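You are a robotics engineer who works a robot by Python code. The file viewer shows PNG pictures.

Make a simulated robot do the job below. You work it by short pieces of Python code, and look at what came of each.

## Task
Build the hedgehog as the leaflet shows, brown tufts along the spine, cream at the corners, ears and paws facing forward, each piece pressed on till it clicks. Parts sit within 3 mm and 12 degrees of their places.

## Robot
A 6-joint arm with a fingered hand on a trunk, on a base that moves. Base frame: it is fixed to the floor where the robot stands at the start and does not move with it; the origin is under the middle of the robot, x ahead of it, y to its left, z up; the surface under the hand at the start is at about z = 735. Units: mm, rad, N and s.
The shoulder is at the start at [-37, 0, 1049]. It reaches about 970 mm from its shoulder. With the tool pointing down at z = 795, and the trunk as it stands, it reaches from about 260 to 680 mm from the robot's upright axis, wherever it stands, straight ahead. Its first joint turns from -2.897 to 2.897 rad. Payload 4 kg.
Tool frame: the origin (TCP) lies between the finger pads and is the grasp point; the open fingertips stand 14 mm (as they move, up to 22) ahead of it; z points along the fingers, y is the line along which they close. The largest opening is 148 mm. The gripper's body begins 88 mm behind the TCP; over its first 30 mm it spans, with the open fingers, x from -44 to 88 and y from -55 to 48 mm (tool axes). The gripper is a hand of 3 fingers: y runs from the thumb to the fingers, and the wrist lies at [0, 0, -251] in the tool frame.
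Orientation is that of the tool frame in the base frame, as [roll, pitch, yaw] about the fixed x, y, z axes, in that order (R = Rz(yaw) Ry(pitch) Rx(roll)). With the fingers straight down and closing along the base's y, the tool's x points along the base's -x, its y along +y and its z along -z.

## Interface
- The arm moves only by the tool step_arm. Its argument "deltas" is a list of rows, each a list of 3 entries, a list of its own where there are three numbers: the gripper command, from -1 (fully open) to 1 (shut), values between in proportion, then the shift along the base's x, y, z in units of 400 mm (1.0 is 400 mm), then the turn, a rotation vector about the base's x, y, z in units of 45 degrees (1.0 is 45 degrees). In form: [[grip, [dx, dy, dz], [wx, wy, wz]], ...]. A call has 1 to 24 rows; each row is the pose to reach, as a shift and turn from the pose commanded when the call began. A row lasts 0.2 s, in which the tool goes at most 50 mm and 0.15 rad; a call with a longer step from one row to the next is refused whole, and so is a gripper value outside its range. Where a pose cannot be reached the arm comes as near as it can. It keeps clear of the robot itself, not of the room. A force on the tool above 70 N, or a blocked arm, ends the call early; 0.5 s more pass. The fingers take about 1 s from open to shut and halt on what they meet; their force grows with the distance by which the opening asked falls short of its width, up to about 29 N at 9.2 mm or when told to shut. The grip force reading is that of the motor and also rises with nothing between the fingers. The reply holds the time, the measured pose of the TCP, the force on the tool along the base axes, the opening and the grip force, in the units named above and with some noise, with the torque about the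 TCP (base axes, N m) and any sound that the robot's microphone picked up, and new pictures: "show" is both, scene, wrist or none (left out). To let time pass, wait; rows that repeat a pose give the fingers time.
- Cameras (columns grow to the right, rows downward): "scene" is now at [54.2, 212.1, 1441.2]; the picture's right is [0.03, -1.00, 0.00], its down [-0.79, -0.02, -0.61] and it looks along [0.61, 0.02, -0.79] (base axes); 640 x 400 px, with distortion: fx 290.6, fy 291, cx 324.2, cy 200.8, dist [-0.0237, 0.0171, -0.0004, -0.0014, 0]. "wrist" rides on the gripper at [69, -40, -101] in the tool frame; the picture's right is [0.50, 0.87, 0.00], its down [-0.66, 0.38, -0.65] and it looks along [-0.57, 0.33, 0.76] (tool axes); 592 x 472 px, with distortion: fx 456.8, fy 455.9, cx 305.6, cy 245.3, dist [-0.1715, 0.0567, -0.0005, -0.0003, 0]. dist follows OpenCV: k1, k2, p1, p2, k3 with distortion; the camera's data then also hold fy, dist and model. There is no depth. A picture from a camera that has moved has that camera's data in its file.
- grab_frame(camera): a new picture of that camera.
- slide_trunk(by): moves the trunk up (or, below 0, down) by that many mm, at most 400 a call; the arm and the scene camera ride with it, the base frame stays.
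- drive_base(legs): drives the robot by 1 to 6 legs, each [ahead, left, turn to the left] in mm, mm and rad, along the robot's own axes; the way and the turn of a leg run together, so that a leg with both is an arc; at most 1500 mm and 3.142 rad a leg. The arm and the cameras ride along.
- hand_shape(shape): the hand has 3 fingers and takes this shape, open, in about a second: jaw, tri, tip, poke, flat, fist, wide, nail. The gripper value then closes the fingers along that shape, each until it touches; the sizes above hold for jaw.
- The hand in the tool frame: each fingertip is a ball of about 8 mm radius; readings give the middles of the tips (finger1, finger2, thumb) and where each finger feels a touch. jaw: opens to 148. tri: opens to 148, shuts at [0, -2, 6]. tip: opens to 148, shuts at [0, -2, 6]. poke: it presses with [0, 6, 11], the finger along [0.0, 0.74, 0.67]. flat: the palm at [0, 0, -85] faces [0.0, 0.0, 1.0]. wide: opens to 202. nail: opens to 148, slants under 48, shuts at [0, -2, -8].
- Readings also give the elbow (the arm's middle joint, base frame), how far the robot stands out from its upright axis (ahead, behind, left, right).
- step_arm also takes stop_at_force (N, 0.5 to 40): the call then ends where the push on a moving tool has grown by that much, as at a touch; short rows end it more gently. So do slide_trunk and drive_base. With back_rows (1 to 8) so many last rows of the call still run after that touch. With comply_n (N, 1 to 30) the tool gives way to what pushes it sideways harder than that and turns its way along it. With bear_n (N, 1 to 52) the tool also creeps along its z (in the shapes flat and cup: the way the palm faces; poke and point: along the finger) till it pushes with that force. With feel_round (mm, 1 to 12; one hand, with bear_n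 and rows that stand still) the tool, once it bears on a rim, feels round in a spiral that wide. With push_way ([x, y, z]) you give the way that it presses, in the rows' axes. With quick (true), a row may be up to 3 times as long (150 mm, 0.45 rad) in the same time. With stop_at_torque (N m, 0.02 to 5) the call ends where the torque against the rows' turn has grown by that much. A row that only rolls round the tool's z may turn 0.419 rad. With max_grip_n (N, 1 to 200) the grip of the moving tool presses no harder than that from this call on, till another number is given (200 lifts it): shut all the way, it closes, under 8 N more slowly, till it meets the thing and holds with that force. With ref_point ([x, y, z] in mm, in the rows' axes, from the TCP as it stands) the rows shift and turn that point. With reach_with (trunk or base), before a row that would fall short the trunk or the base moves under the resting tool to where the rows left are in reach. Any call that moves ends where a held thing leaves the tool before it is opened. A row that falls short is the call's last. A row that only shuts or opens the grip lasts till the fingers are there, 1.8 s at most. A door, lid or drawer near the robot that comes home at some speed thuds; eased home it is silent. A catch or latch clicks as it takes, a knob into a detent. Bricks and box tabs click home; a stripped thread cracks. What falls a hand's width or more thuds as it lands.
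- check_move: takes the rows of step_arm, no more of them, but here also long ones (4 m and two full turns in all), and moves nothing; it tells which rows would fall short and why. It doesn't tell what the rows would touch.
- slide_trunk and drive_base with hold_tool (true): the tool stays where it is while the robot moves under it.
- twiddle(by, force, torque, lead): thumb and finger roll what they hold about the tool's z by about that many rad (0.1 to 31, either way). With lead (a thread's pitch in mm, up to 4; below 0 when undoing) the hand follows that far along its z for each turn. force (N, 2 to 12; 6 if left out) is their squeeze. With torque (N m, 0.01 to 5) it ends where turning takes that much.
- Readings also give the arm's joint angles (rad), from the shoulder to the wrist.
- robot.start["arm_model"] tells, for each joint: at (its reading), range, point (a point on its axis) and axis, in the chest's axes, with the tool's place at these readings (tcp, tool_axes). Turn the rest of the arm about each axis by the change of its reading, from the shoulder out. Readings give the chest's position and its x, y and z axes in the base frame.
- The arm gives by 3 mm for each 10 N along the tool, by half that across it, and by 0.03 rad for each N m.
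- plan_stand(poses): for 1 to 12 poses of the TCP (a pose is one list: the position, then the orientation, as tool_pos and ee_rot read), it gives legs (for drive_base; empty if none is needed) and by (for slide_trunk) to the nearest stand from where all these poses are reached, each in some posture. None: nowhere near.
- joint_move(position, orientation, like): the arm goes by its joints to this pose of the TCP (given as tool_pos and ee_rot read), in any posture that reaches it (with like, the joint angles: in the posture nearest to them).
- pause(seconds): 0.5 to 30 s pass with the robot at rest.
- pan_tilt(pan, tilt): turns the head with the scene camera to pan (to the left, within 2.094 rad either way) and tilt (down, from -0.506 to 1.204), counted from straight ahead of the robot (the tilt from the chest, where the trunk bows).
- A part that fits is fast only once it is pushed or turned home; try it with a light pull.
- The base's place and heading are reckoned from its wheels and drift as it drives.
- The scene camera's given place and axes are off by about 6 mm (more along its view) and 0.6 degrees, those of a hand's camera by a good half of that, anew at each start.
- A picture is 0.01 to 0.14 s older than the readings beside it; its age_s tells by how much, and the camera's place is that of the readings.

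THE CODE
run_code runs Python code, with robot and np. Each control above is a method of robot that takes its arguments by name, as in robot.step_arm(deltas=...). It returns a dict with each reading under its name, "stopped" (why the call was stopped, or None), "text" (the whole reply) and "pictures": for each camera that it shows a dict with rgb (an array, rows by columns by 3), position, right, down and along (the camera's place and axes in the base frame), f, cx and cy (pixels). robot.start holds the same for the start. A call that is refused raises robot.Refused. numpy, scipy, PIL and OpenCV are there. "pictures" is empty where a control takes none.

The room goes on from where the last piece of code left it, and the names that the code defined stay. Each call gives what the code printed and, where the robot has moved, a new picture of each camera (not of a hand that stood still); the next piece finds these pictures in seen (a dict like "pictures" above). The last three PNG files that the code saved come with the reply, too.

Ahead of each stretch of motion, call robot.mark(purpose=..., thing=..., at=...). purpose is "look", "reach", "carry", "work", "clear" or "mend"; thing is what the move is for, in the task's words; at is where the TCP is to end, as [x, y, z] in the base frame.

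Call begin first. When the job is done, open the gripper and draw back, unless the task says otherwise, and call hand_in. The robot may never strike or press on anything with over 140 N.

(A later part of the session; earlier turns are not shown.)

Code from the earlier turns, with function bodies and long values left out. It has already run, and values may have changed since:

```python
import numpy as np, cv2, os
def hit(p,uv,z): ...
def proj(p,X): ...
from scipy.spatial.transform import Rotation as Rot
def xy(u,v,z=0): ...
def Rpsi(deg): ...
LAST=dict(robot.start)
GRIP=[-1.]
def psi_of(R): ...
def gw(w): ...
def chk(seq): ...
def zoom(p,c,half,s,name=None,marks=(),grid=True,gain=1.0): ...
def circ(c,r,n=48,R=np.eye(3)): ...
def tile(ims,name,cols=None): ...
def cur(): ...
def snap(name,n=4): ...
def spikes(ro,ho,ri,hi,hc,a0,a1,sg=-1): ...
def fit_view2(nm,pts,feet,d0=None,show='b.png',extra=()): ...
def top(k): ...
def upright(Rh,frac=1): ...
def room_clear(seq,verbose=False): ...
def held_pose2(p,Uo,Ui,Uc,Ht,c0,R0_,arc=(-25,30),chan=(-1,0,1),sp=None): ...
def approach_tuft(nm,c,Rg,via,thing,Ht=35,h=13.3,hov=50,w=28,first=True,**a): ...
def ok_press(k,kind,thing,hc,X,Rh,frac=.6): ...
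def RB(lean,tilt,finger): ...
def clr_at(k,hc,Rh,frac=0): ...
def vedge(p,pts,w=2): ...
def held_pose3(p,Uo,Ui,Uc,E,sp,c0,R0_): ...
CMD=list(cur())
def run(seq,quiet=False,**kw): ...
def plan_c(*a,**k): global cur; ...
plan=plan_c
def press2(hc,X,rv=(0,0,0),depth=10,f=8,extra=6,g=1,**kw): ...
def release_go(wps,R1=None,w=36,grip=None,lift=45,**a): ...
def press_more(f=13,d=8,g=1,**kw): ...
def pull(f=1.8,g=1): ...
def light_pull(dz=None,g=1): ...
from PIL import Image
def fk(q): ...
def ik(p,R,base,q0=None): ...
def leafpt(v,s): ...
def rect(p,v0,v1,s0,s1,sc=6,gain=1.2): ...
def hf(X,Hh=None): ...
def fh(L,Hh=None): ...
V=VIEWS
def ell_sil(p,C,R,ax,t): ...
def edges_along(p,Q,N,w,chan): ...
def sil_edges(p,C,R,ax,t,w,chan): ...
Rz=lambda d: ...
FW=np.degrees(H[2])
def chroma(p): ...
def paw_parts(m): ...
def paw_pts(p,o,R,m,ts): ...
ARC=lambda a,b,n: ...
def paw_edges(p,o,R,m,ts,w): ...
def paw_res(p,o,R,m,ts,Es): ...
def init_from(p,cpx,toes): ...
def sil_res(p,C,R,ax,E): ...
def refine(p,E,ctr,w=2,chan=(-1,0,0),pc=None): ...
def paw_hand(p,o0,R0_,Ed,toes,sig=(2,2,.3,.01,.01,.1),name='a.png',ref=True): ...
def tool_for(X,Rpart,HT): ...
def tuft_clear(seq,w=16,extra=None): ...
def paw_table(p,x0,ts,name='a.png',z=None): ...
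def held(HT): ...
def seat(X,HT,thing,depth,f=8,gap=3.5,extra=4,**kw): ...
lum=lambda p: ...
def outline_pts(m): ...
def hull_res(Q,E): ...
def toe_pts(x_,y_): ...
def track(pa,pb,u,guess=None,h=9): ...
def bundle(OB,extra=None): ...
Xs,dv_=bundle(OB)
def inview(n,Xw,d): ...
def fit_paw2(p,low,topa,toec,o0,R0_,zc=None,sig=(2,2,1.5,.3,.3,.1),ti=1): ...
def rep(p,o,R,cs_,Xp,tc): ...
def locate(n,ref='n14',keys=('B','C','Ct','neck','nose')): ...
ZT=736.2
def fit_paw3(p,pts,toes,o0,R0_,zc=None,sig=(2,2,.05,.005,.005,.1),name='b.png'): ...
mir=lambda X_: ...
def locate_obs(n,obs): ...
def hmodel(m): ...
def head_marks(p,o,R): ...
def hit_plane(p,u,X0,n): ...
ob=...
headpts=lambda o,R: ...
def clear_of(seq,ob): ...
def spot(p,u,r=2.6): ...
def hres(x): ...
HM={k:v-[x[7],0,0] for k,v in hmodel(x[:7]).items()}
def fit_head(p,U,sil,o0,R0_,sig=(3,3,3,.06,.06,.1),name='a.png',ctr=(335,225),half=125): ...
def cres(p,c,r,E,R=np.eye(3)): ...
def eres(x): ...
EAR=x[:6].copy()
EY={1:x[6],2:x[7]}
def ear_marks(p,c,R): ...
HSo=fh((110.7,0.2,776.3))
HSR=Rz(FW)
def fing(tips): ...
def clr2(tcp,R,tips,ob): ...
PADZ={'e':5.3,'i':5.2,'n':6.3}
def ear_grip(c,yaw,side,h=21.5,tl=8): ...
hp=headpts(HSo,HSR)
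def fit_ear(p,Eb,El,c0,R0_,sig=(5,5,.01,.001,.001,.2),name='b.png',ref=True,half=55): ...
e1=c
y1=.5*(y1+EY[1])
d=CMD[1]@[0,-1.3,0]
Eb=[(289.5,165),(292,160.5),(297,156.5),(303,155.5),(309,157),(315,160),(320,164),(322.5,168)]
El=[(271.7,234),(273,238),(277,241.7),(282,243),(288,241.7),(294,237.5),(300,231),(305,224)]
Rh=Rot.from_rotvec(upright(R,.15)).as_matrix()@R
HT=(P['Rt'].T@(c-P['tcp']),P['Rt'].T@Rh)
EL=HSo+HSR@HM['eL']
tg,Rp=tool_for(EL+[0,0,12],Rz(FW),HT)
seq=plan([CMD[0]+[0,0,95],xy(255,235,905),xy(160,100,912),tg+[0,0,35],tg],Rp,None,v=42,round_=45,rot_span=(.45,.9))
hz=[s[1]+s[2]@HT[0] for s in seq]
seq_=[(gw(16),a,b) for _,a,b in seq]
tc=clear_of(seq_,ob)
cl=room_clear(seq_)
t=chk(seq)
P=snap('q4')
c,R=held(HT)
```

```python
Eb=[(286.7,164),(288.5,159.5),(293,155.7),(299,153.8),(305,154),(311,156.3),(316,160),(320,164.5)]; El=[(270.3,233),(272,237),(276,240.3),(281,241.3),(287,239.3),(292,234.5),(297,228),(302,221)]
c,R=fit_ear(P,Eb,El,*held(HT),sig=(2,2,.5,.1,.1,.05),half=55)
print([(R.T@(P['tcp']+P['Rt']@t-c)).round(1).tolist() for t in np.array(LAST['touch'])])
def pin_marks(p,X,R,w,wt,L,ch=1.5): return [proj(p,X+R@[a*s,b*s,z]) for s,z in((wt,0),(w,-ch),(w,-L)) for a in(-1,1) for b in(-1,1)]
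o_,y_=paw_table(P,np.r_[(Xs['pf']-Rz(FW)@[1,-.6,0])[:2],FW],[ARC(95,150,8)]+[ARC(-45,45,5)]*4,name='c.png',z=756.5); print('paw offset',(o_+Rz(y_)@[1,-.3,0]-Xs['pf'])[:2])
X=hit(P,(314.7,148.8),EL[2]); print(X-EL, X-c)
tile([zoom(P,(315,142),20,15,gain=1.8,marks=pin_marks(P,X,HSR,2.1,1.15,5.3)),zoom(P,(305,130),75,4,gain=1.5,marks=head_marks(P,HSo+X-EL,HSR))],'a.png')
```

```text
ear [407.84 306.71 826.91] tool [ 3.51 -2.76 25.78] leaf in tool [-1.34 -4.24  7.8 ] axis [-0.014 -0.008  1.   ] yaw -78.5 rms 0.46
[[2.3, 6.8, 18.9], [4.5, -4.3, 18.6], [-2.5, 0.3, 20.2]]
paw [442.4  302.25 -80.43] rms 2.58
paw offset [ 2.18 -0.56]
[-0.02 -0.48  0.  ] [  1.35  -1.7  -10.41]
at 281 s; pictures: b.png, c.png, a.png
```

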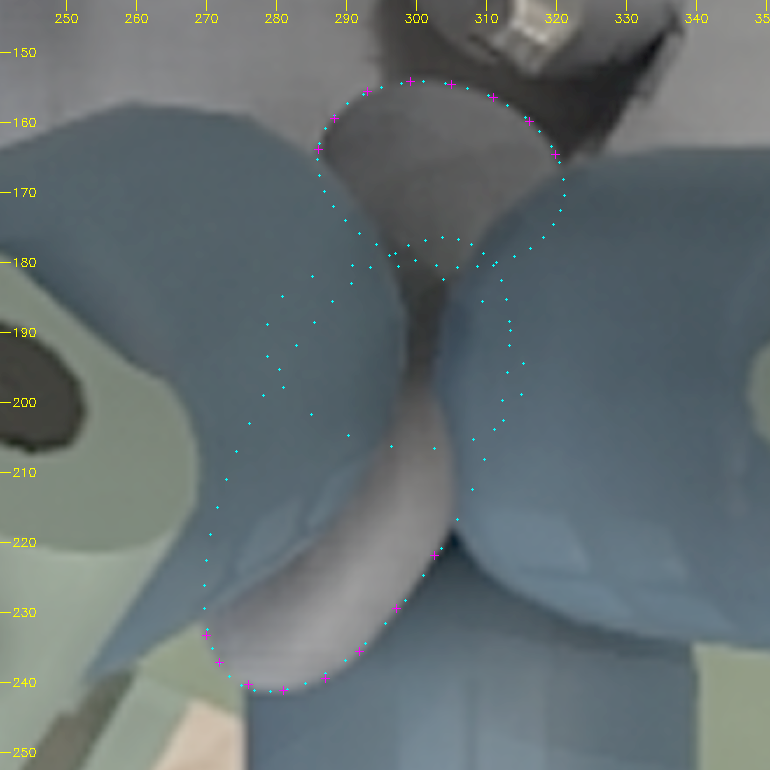

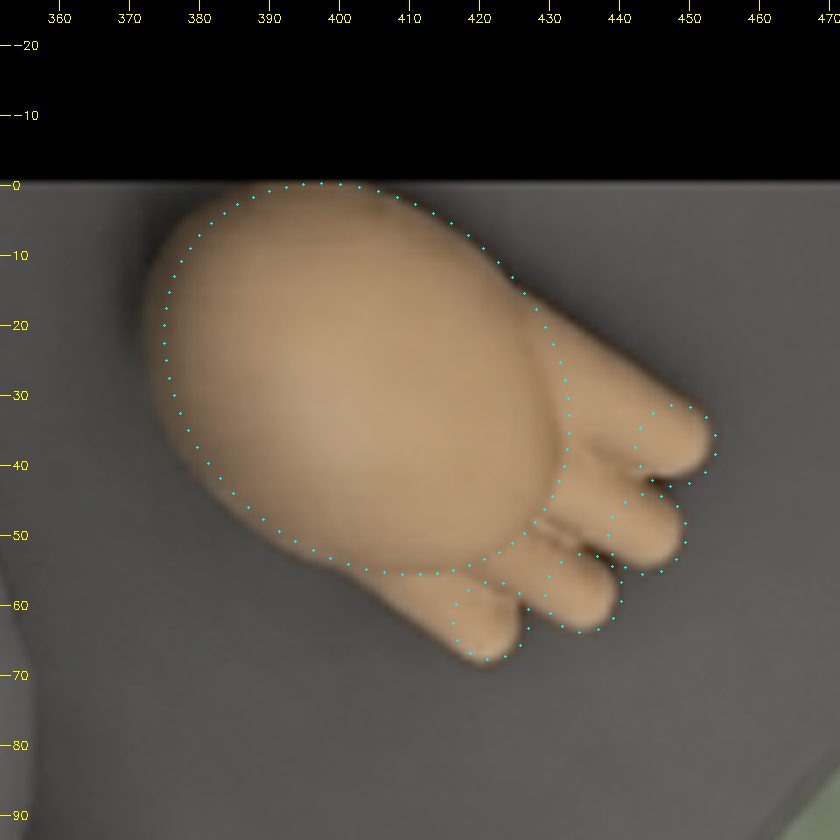

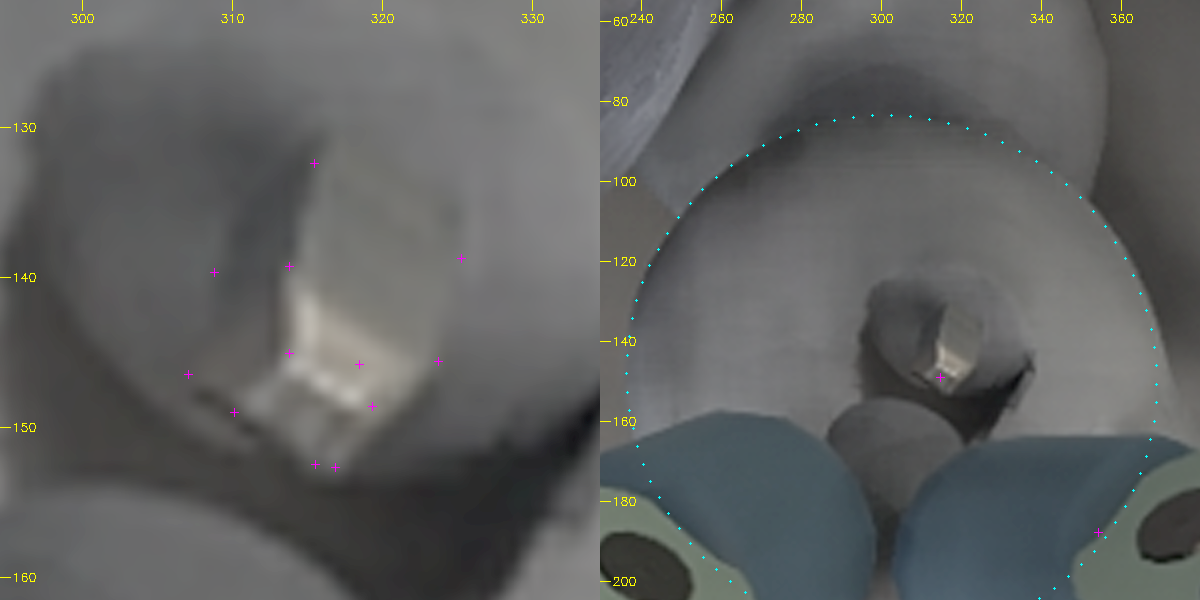

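```python
X=hit(P,(315.1,149.4),817.0); HT=(P['Rt'].T@(c-P['tcp']),P['Rt'].T@R); d=X+[0,0,3]-c; print(d)
Xs['t30']=top((3,0)); ref=dict(X=X.copy())
robot.mark(purpose='work',thing='ear',at=list(cur()[0]+d-[0,0,9.5]))
r=run([(1,CMD[0]+d*[a,a,b],CMD[1]) for a,b in((.6,.35),(1,.8),(1,1))])
P=snap('q5')
def shift_by(pa,pb,items,h=12):
    """how far the world seems shifted in pb against pa; items: (pixel in pa, height)"""
    out=[]
    for u,z in items:
        Xa=hit(pa,u,z); ub=track(pa,pb,u,proj(pb,Xa)[0],h); out.append((hit(pb,ub,z)-Xa)[:2])
    out=np.array(out); print('shift',out.round(1).tolist()); return np.r_[np.median(out,0),0]
items=[((448,37),759),((421,62),759),((148,108),845),((72,152),860),((108,68),848)]
s=shift_by(V['q4'],P,items); X=ref['X']+s; c,R=held(HT); print('left',X-c)
zoom(P,(305,170),45,10,'a.png',gain=1.8,marks=[proj(P,circ(c,5.87,36,R)),proj(P,circ(X-[0,0,6.5],6.6,36))]+pin_marks(P,X,HSR,2.1,1.15,6.5))
```

```text
[ 1.62 -1.74 -6.91]
281.9 | [413.3, 301.8, 846.1] | wrist_for [0.7, 0.1, -0.5] | moment [0.01, -0.01, 0.04] | gripper_w 7.8 | finger_fo 12.2 | fingertip [[5.9, 4.0, 5.1], [-8.3, 4.9, 3.6], [0.4, -11.9, 4.7]] | joint ang [0.059, 0.384, 0.0, 1.944, 0.045, 0.885, 1.452] | psi -164.8 z [-0.249 -0.02  -0.968]
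   >> None ['touch: [[4.1, -1.3, 6.5], [-6.1, -0.3, 8.3], [-1.1, -7.4, 5.7]]', "joints allow a turn about the tool's z of: [1.571, -4.363]", 'stops so far: 1']
   e [-1.2   0.02 -1.15]
shift [[-0.9, -1.0], [-0.9, -1.0], [-0.7, -0.9], [0.1, -1.1], [1.1, -1.4]]
left [ 0.38 -0.42 -3.57]
at 282 s; pictures: scene, wrist, a.png
```

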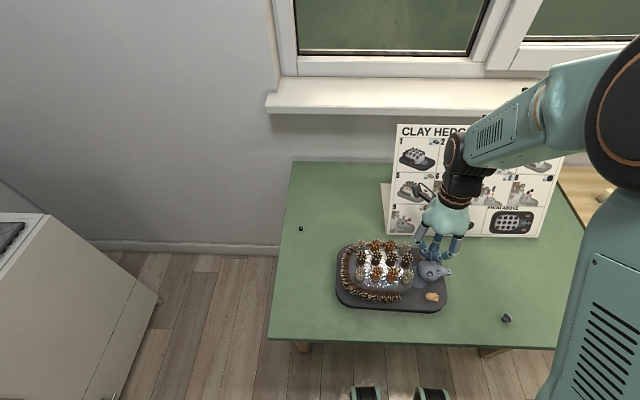

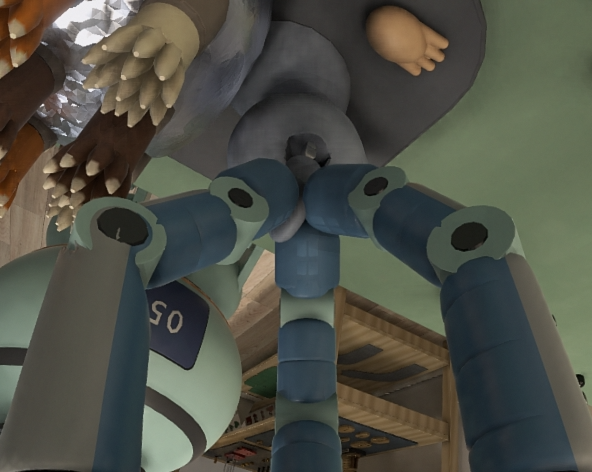

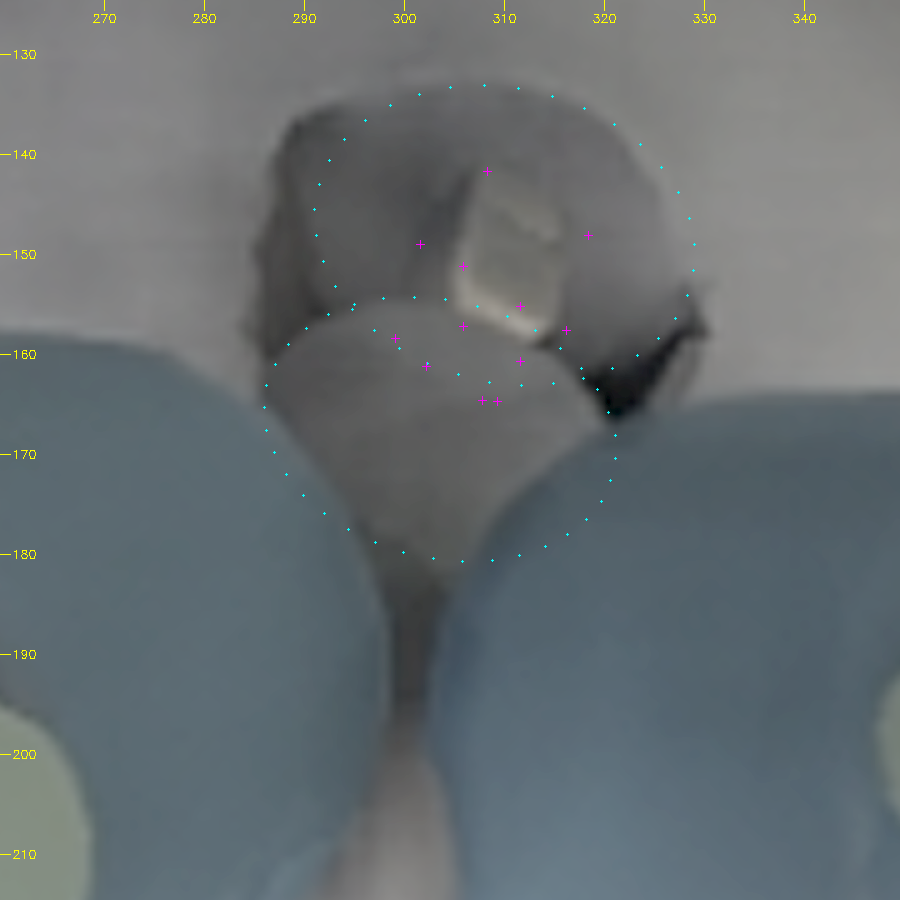

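```python
z0=LAST['tool_pos'][2]
r=run([(1,CMD[0]+[.3,0,-z],CMD[1]) for z in(1.5,3,4.5,6,7.5,9,10.5,12,13.5,15)],stop_at_force=7); print('sank',z0-r['tool_pos'][2])
P=snap('q6'); c,R=held(HT); print(c-X)
zoom(P,(300,190),60,8,'a.png',gain=1.8,marks=ear_marks(P,c,R))
```

```text
284.3 | [414.9, 302.3, 837.9] | wrist_for [2.4, 0.7, 2.7] | moment [0.03, 0.02, 0.02] | gripper_w 7.7 | finger_fo 12.2 | fingertip [[7.2, 2.7, 5.2], [-7.8, 4.0, 4.8], [-0.2, -12.1, 5.4]] | joint ang [0.059, 0.405, 0.0, 1.943, 0.047, 0.867, 1.452] | psi -164.8 z [-0.249 -0.02  -0.968]
   >> stopped in row 10: the force on the tool changed by as much as was asked; the commanded pose now lies on the row's line, as far along as the tool got ['touch: [[3.4, -1.0, 6.3], [-7.0, -1.6, 7.3], [-1.0, -6.8, 5.4]]', "joints allow a turn about the tool's z of: [1.571, -4.363]", 'heard: snap', 'stops so far: 1', "stopped in row 10: the force on the tool changed by as much as was asked; the commanded pose now lies on the row's line, as far along as the tool got"]
   e [0.1  0.52 0.  ]
sank 8.200000000000045
[ 1.41  1.36 -5.83]
at 284 s; pictures: scene, wrist, a.png
```

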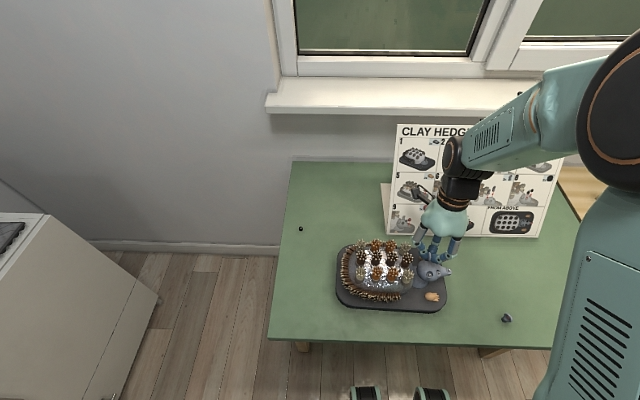

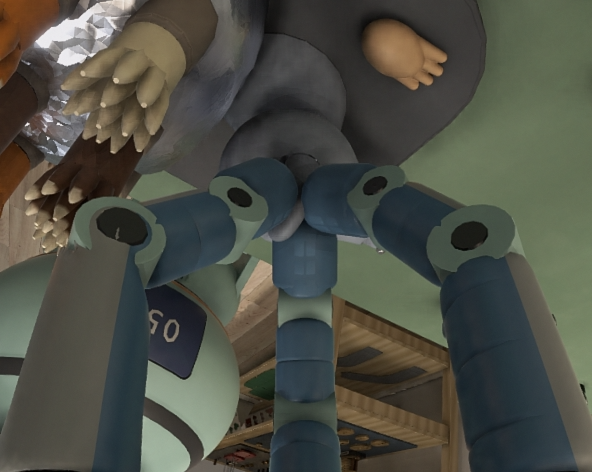

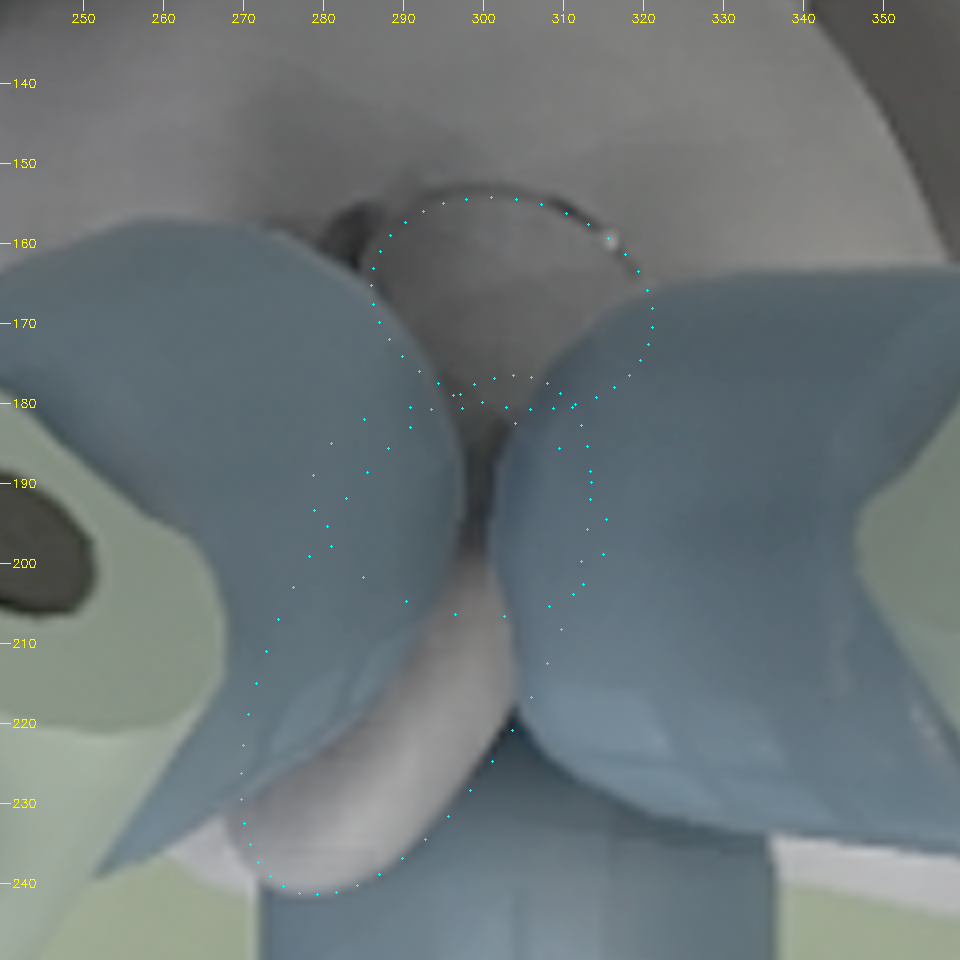

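```python
robot.mark(purpose='work',thing='ear',at=list(CMD[0]+[0,0,1.8]))
r=light_pull(1.8); assert 'pop' not in r['text']
P=snap('q7'); zoom(P,(300,190),60,6,'b.png',gain=1.8)
print(r['mean force']); assert r['mean force'][2]<1.0
earpts=lambda c,R:np.vstack([c+np.array([[EAR[1]+EAR[3]*np.cos(a)*np.cos(b),EAR[4]*np.sin(a)*np.cos(b),EAR[2]+EAR[5]*np.sin(b)] for a in np.linspace(0,6.28,16) for b in np.linspace(-1.2,1.5,9)])@R.T]+[circ(c+[0,0,z],5.9,12) for z in(0,5,10)])
HSo=fh((110.9,0.2,776.9)); PADZ['e']=6.4; hp=headpts(HSo,HSR); epL=earpts(HSo+HSR@(HM['eL']-[0,0,6.4]),HSR)
e2=np.array([341.5,107.5,ZT]); y2=EY[2]; g,Rg=ear_grip(e2,y2,-1,22,0); hv=g+[0,0,40]
p0,Ra=CMD[0].copy(),CMD[1].copy(); g0=GRIP[0]; GRIP[0]=gw(21)
seq=[(gw(21),p0,Ra)]+plan([p0+[0,0,50],np.r_[hv[:2]+[8,25],862],hv],Rg,gw(27),v=38,round_=28,rot_span=(.25,.9),grip_span=(.35,.85)); GRIP[0]=g0
tc=clear_of(seq,ob); hcl=clear_of(seq,hp); print(tc,hcl,clear_of(seq,epL)); cl=room_clear(seq); t=chk(seq); print(ik(g,Rg,LAST['robot x, y, heading']))
assert min(tc)>=4 and min(hcl)>=1 and cl>20 and 'fall short' not in t
robot.mark(purpose='reach',thing='ear',at=list(g)); r=run(seq)
P=snap('r1'); zoom(P,proj(P,e2+[0,0,15])[0],60,7,'a.png',gain=1.5,marks=ear_marks(P,e2,Rz(y2)))
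```

```text
pull 1.8 mm: mean force [2.74, 3.56, -2.03] [0.02, -0.05, -0.06] []
[2.74, 3.56, -2.03]
[14, 18, 27, 51, 75, 100, 128, 150, 152, 151, 152] [7, 14, 36, 48, 52, 64, 85, 111, 122, 110, 107] [0, 2, 18, 34, 52, 82, 114, 132, 128, 125, 124]
{'cam-leaf': 78}
11 rows; every row is in reach
(array([0.59, 0.42, 0.  , 2.35, 0.43, 0.24, 0.16]), 0.0)
289.8 | [341.9, 104.8, 803.4] | wrist_for [-0.7, 0.4, -0.5] | moment [0.0, 0.01, -0.01] | gripper_w 26.1 | finger_fo 0.1 | fingertip [[17.4, 9.7, 6.3], [-18.2, 10.4, 6.1], [0.1, -21.6, 5.8]] | joint ang [0.597, 0.304, 0.0, 2.358, 0.307, 0.342, 0.274] | psi -142.7 z [ 0.004 -0.    -1.   ]
   >> None ["joints allow a turn about the tool's z of: [2.618, -3.316]", 'stops so far: 1']
   e [-1.84  0.25 -0.8 ]
at 290 s; pictures: scene, wrist, b.png, a.png
```

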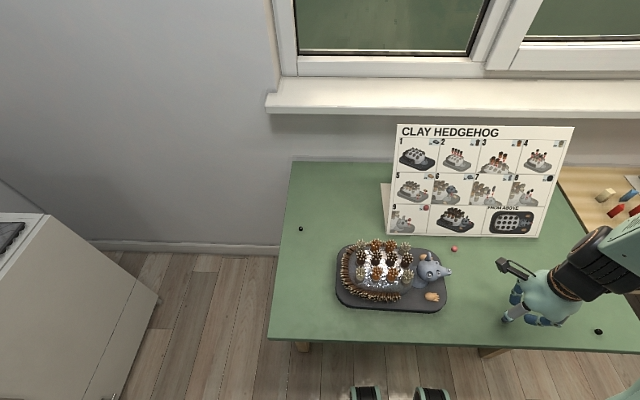

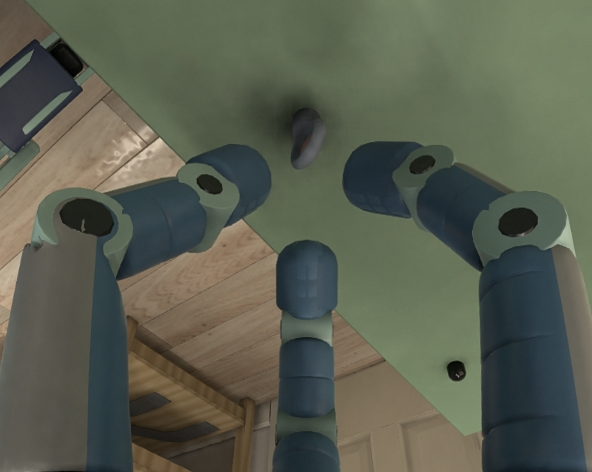

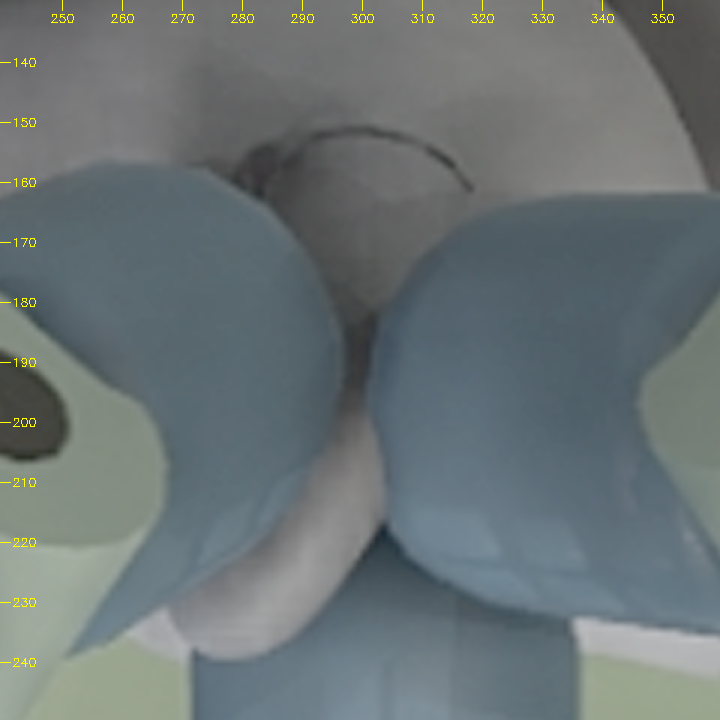

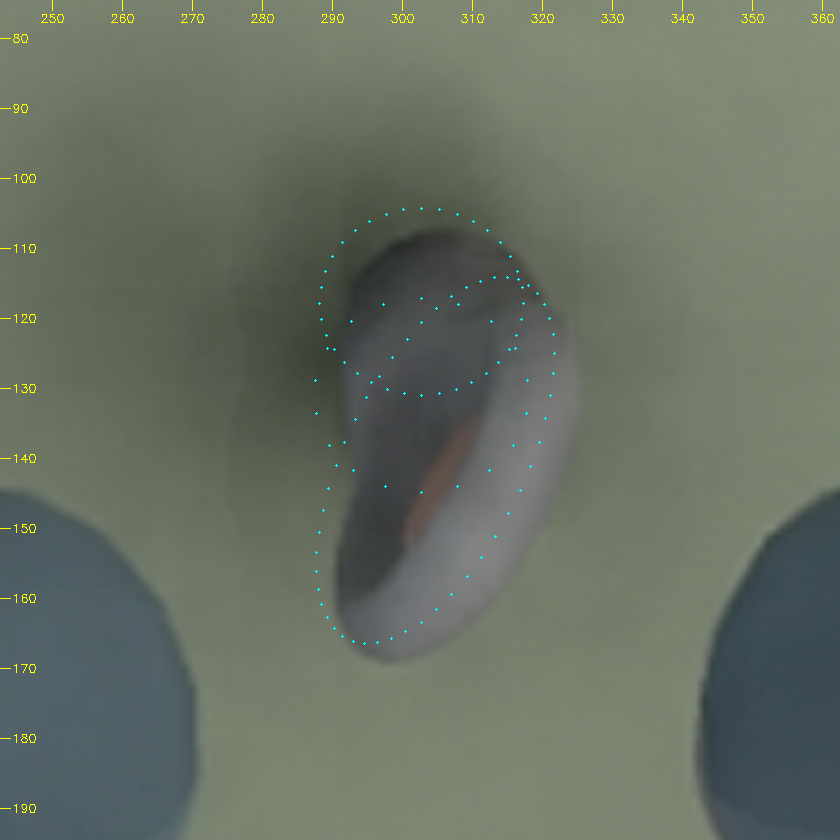

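```python
c,R=fit_ear(P,[(292.3,116),(295,111.5),(300,108.5),(305,107.5),(311,108.5),(316,111.7)],[(324.5,124),(325.3,132),(323.5,142),(319,152),(313,161),(306,167),(298.5,169.3),(293,166.5),(290.3,160),(290.7,151)],e2+[0,-1.5,0],Rz(y2))
e2=c; y2=.5*(np.degrees(np.arctan2(R[1,0],R[0,0]))+EY[2])
Rg=Rpsi(y2+90); g=e2+Rz(y2)@[-.4,0,21.5]-Rg@[0,-1.9,6]; e=(np.array(LAST['tool_pos'])-CMD[0])*.5
robot.mark(purpose='reach',thing='ear',at=list(g))
r=run(plan([g-e+[0,0,20],g-e],Rg,None,v=20,round_=12,rot_span=(0,.6))); print(np.array(r['tool_pos'])-g)
P=snap('r2'); zoom(P,(308,200),60,7,'a.png',gain=1.5,marks=ear_marks(P,e2,Rz(y2)))
```

```text
ear [342.12 105.87 736.2 ] tool [ 1.42 -0.66 67.44] leaf in tool [ 1.45  0.08 48.77] axis [-0.  0.  1.] yaw 125.6 rms 0.69
290.9 | [343.6, 104.0, 763.1] | wrist_for [0.1, 0.1, -0.1] | moment [-0.02, -0.01, 0.03] | gripper_w 26.1 | finger_fo 0.1 | fingertip [[17.4, 9.7, 6.3], [-18.2, 10.4, 6.1], [0.1, -21.6, 5.8]] | joint ang [0.586, 0.426, 0.0, 2.342, 0.426, 0.243, 0.175] | psi -143.6 z [ 0.001  0.    -1.   ]
   >> None ["joints allow a turn about the tool's z of: [2.793, -3.142]", 'stops so far: 1']
   e [-0.8   0.11 -1.  ]
[ 0.12 -0.02 -0.6 ]
at 291 s; pictures: scene, wrist, b.png, a.png
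```

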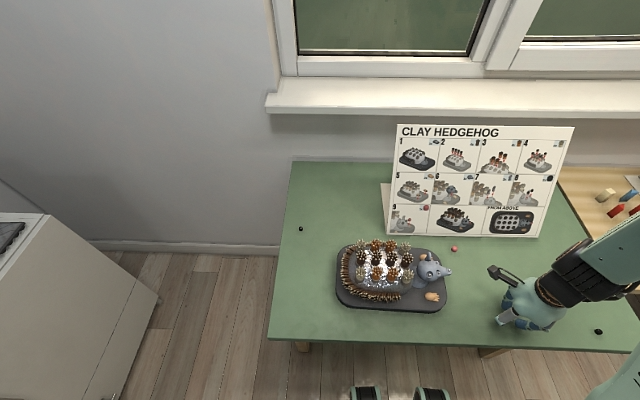

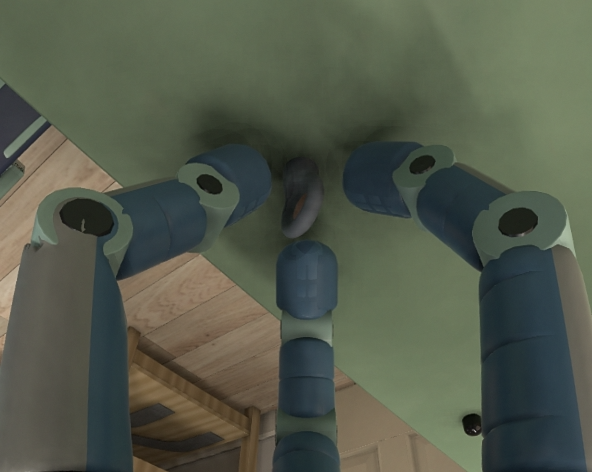

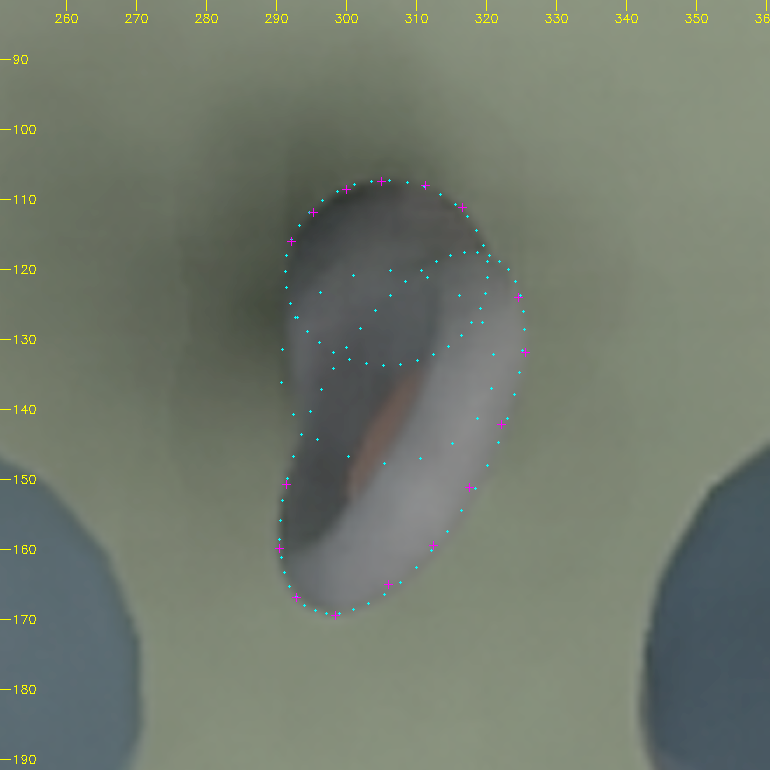

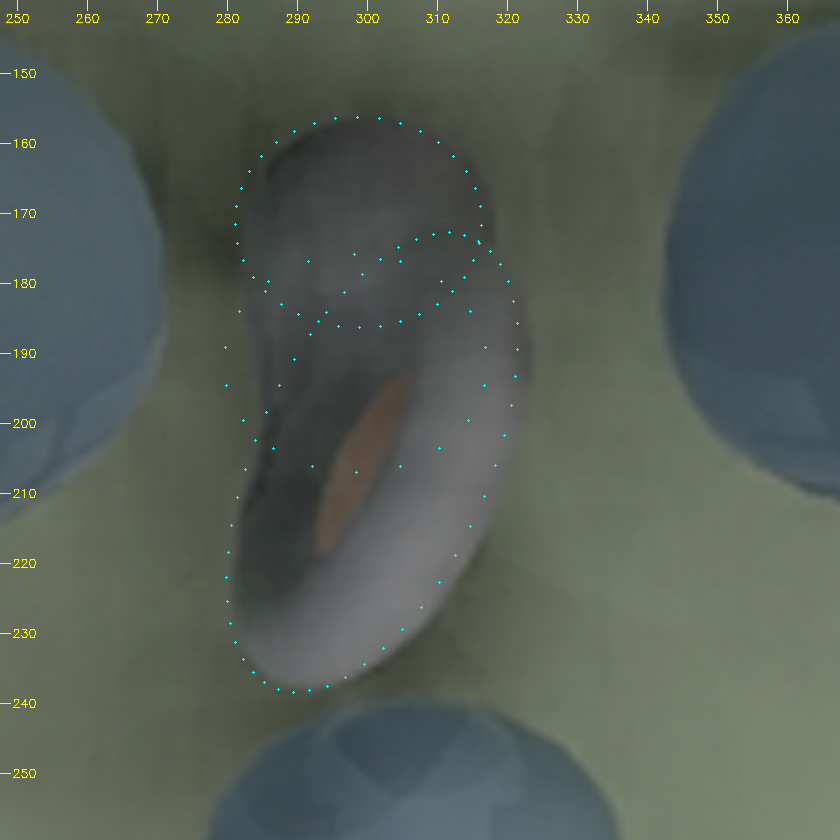

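```python
robot.mark(purpose="reach",thing="second ear",at=CMD[0].tolist())
r=run([(1,CMD[0],CMD[1])]*2,max_grip_n=12)
p=snap('r3')
print(r['text'])
Image.fromarray(p['rgb']).save('a.png')
zoom(p,proj(p,e2+[0,0,14])[0],60,7,'b.png',gain=1.7,marks=ear_marks(p,e2,Rz(y2)))
```

```text
292.4 | [343.5, 104.0, 763.3] | wrist_for [0.1, -0.3, 0.1] | moment [0.01, 0.0, 0.0] | gripper_w 9.2 | finger_fo 11.0 | fingertip [[7.2, 5.3, 4.2], [-7.0, 5.9, 4.2], [0.0, -11.3, 4.7]] | joint ang [0.586, 0.426, 0.0, 2.344, 0.426, 0.243, 0.175] | psi -143.6 z [ 0.001  0.    -1.   ]
   >> None ['mean force: [0.1, -0.01, 0.25]', 'touch: [[5.5, 0.6, 5.1], [-6.7, 1.1, 7.6], [-1.2, -5.4, 6.0]]', "joints allow a turn about the tool's z of: [2.793, -3.142]", 'stops so far: 1']
   e [-0.9   0.11 -0.8 ]
clock: 292.4
tool_pos: [343.5, 104.0, 763.3]
ee_rot: [3.141, -0.001, 0.636]
wrist_force: [0.1, -0.3, 0.1]
mean force: [0.1, -0.01, 0.25]
moment: [0.01, 0.0, 0.0]
gripper_width: 9.2
finger_force: 11.0
shape: tip
fingertips: [[7.2, 5.3, 4.2], [-7.0, 5.9, 4.2], [0.0, -11.3, 4.7]]
touch: [[5.5, 0.6, 5.1], [-6.7, 1.1, 7.6], [-1.2, -5.4, 6.0]]
joint angles: [0.586, 0.426, 0.0, 2.344, 0.426, 0.243, 0.175]
elbow: [249.5, 172.5, 1341.4]
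joints allow a turn about the tool's z of: [2.793, -3.142]
trunk travel left (down, up): [-200.0, 117.0]
robot x, y, heading: [54.0, 232.7, 0.232]
stands out: [325.0, 309.0, 332.0, 260.0]
chest position: [-13.7, 218.3, 1054.5]
chest axes: [[0.9571, 0.228, -0.1788], [-0.2318, 0.9728, 0.0], [0.1739, 0.0414, 0.9839]]
head pan, tilt: [0.028, 0.918]
stops so far: 1
at 292 s; pictures: scene, wrist, a.png, b.png
```

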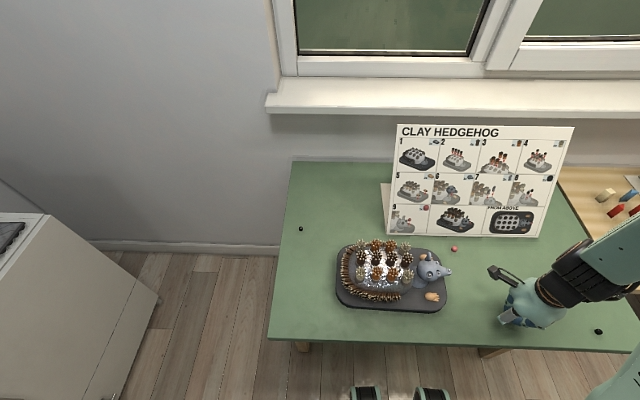

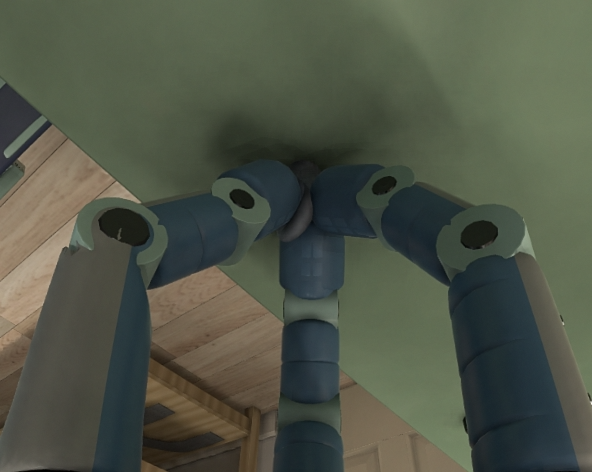

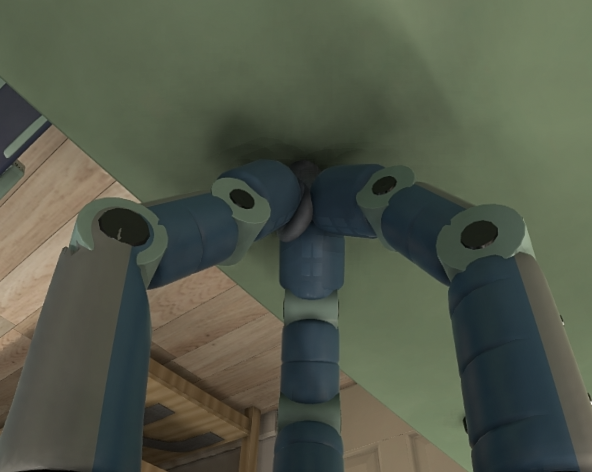

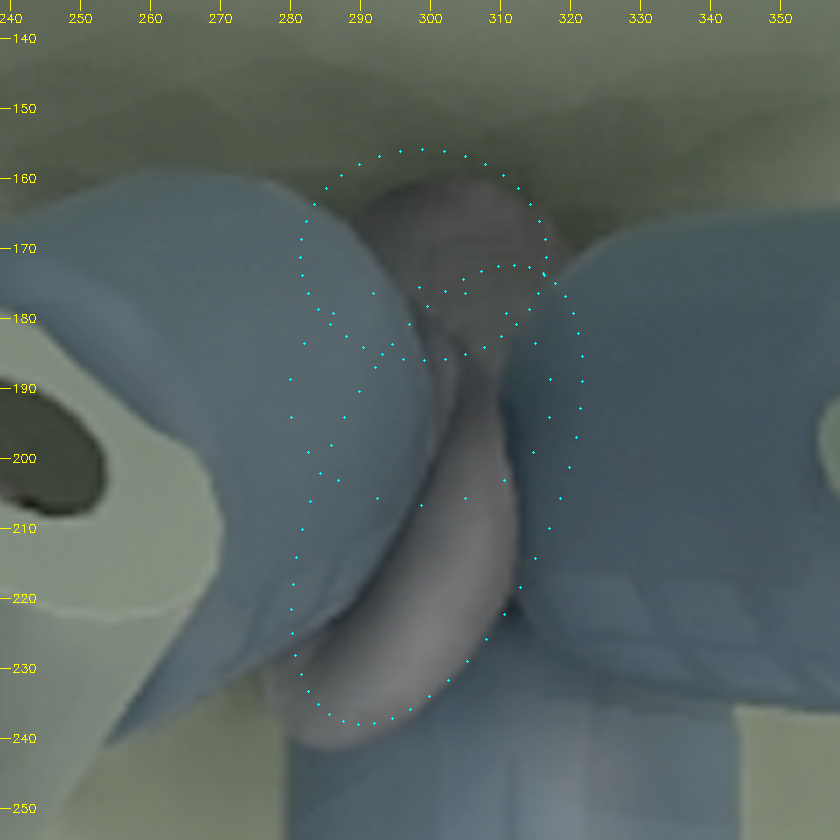

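```python
p=V['r3']
print('old HT',HT)
Eb=[(290.5,165),(295,162),(301,160.5),(307,160.5),(312,162.5),(316,165.5),(319.5,169.5)]
El=[(277.5,231),(278.3,235.5),(281,239.5),(286,241.5),(292,240.5),(298,237),(304,231.5),(309,225)]
c,R=fit_ear(p,Eb,El,e2,Rz(y2),sig=(3,3,.15,.1,.1,.06))
HT2=(p['Rt'].T@(c-p['tcp']),p['Rt'].T@R); print(HT2)
print(y2,FW)
```

```text
old HT (array([ 3.51, -2.76, 25.78]), array([[-0.06,  0.96, -0.26],
       [ 1.  ,  0.05, -0.04],
       [-0.03, -0.26, -0.96]]))
ear [342.92 104.02 736.25] tool [ 0.57 -1.09 26.79] leaf in tool [-0.66 -2.    8.16] axis [-0.105  0.031  0.994] yaw 125.4 rms 1.49
(array([ 0.57, -1.09, 26.79]), array([[ 0.02, -1.  , -0.07],
       [-1.  , -0.01, -0.09],
       [ 0.08,  0.07, -0.99]]))
126.37763939988301 -79.55649465787691
at 292 s; pictures: b.png
```

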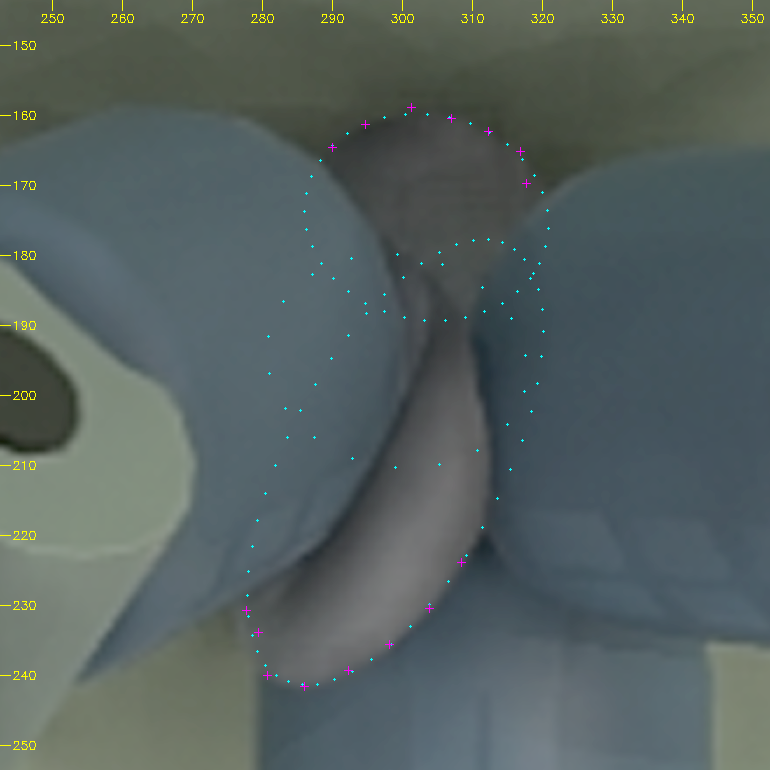

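```python
p=V['r2']
a=zoom(p,(300,200),55,7,None,gain=1.9,marks=ear_marks(p,e2,Rz(y2)))
p=V['r3']
b=zoom(p,(300,200),55,7,None,gain=1.9)
tile([a,b],'a.png')
print(V['r2']['tcp'],V['r3']['tcp'],e2)
```

```text
[343.17 102.81 762.9 ] [343.07 102.81 763.05] [342.12 105.87 736.2 ]
at 292 s; pictures: a.png
```

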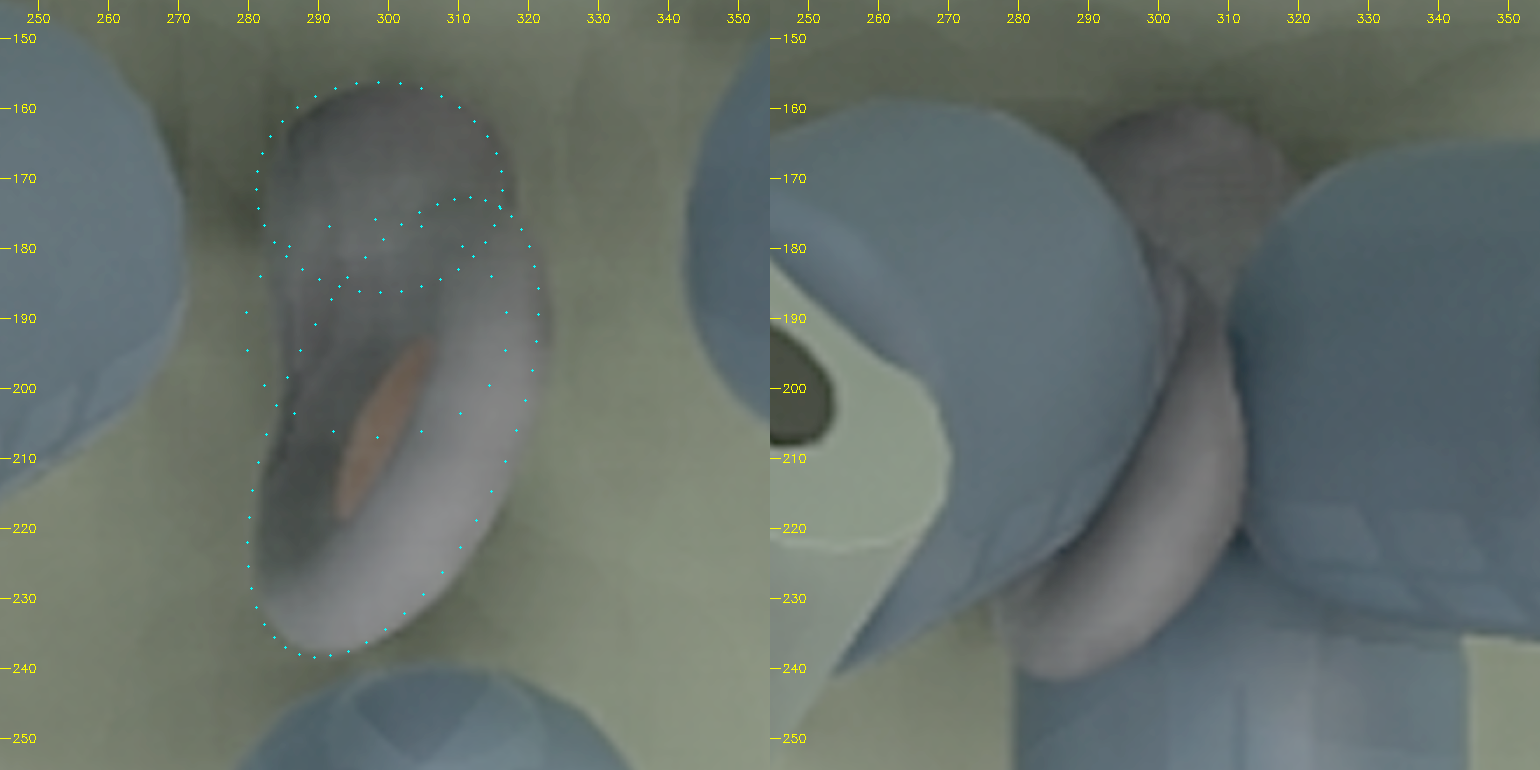

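```python
HT=HT2
XR=HSo+HSR@HM['eR']; print(XR,hf(XR))
pH,RH=tool_for(XR+[0,0,12],Rz(FW),HT); print(pH,RH[:,2],psi_of(RH))
p0=CMD[0]
rv=Rot.from_matrix(RH@CMD[1].T).as_rotvec(); print(np.degrees(rv))
seq=plan([p0+[0,0,60],(p0+pH)/2*[1,1,0]+[0,0,880],pH+[0,0,25],pH],RH,v=30,rot_span=(.1,.9))
chk(seq); room_clear(seq)
allob=np.vstack([ob,hp,epL]); print(clear_of(seq,allob))
pS,RS=tool_for(XR-[0,0,6.4],Rz(FW),HT)
tips=[(0,-11.3),(7.2,5.3),(-7,5.9)]
for nm,o_ in(('tufts',ob),('head',hp),('ear',epL)): print(nm,clr2(pS,RS,tips,o_),clear_of([(gw(21),pS,RS)],o_))
print(ik(pS,RS,LAST['robot x, y, heading']))
```

```text
[371.02 298.25 817.1 ] [107.3  -19.23 817.1 ]
[369.2  301.34 855.68] [ 0.08 -0.07 -0.99] 11.483279032626562
[ -7.52   4.14 154.74]
30 rows; every row is in reach
{}
[78, 83, 90, 97, 105, 112, 115, 109, 102, 95, 89, 84, 80, 78, 78, 77, 75, 71, 67, 63, 59, 54, 50, 42, 36, 32, 27, 20, 16, 15]
tufts 12.8 [12]
head 3.4 [3]
ear 12.3 [8]
(array([-0.04,  0.18,  0.  ,  2.36, -0.27,  0.38, -1.24]), 0.0)
at 292 s; pictures: scene, wrist
```

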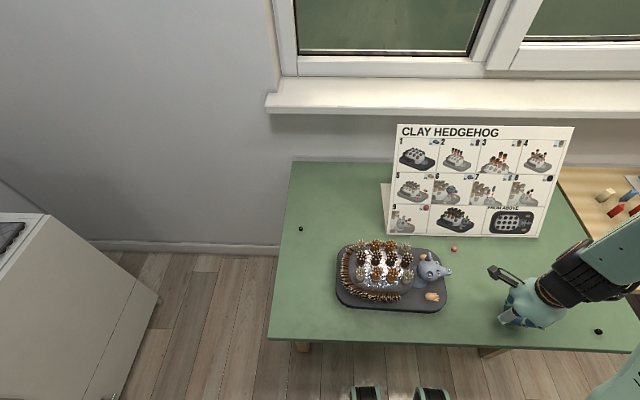

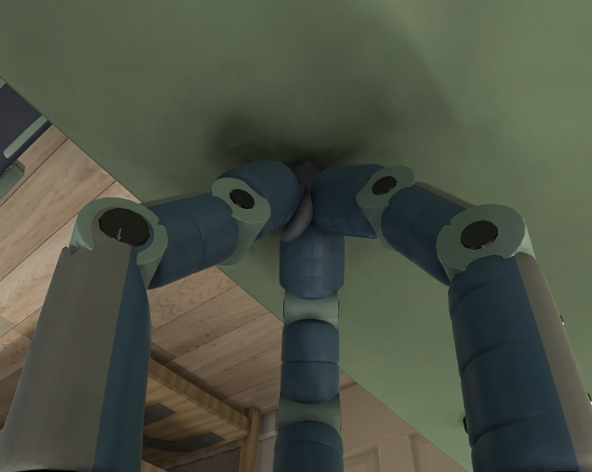

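```python
robot.mark(purpose="carry",thing="second ear",at=pS.tolist())
r=run(seq)
p=snap('r4')
c,R=held(HT); print(c-XR)
zoom(p,(300,185),70,6,'a.png',gain=1.5)
zoom(p,(300,185),70,6,'b.png',gain=1.5,marks=ear_marks(p,c,R)+head_marks(p,HSo,HSR))
```

```text
299.4 | [367.5, 301.0, 854.7] | wrist_for [-0.3, 0.2, -0.1] | moment [-0.04, 0.02, 0.02] | gripper_w 8.7 | finger_fo 11.9 | fingertip [[7.2, 3.3, 3.3], [-7.7, 4.7, 4.2], [-0.6, -12.3, 5.4]] | joint ang [-0.044, 0.134, 0.0, 2.347, -0.23, 0.435, -1.283] | psi 11.4 z [ 0.078 -0.069 -0.995]
   >> None ['touch: [[5.0, -0.4, 5.1], [-6.2, -0.3, 6.5], [-0.7, -6.4, 5.3]]', "joints allow a turn about the tool's z of: [4.189, -1.745]", 'stops so far: 1']
   e [-1.7  -0.34 -0.98]
[-0.37 -0.84 10.86]
at 299 s; pictures: scene, wrist, a.png, b.png
```

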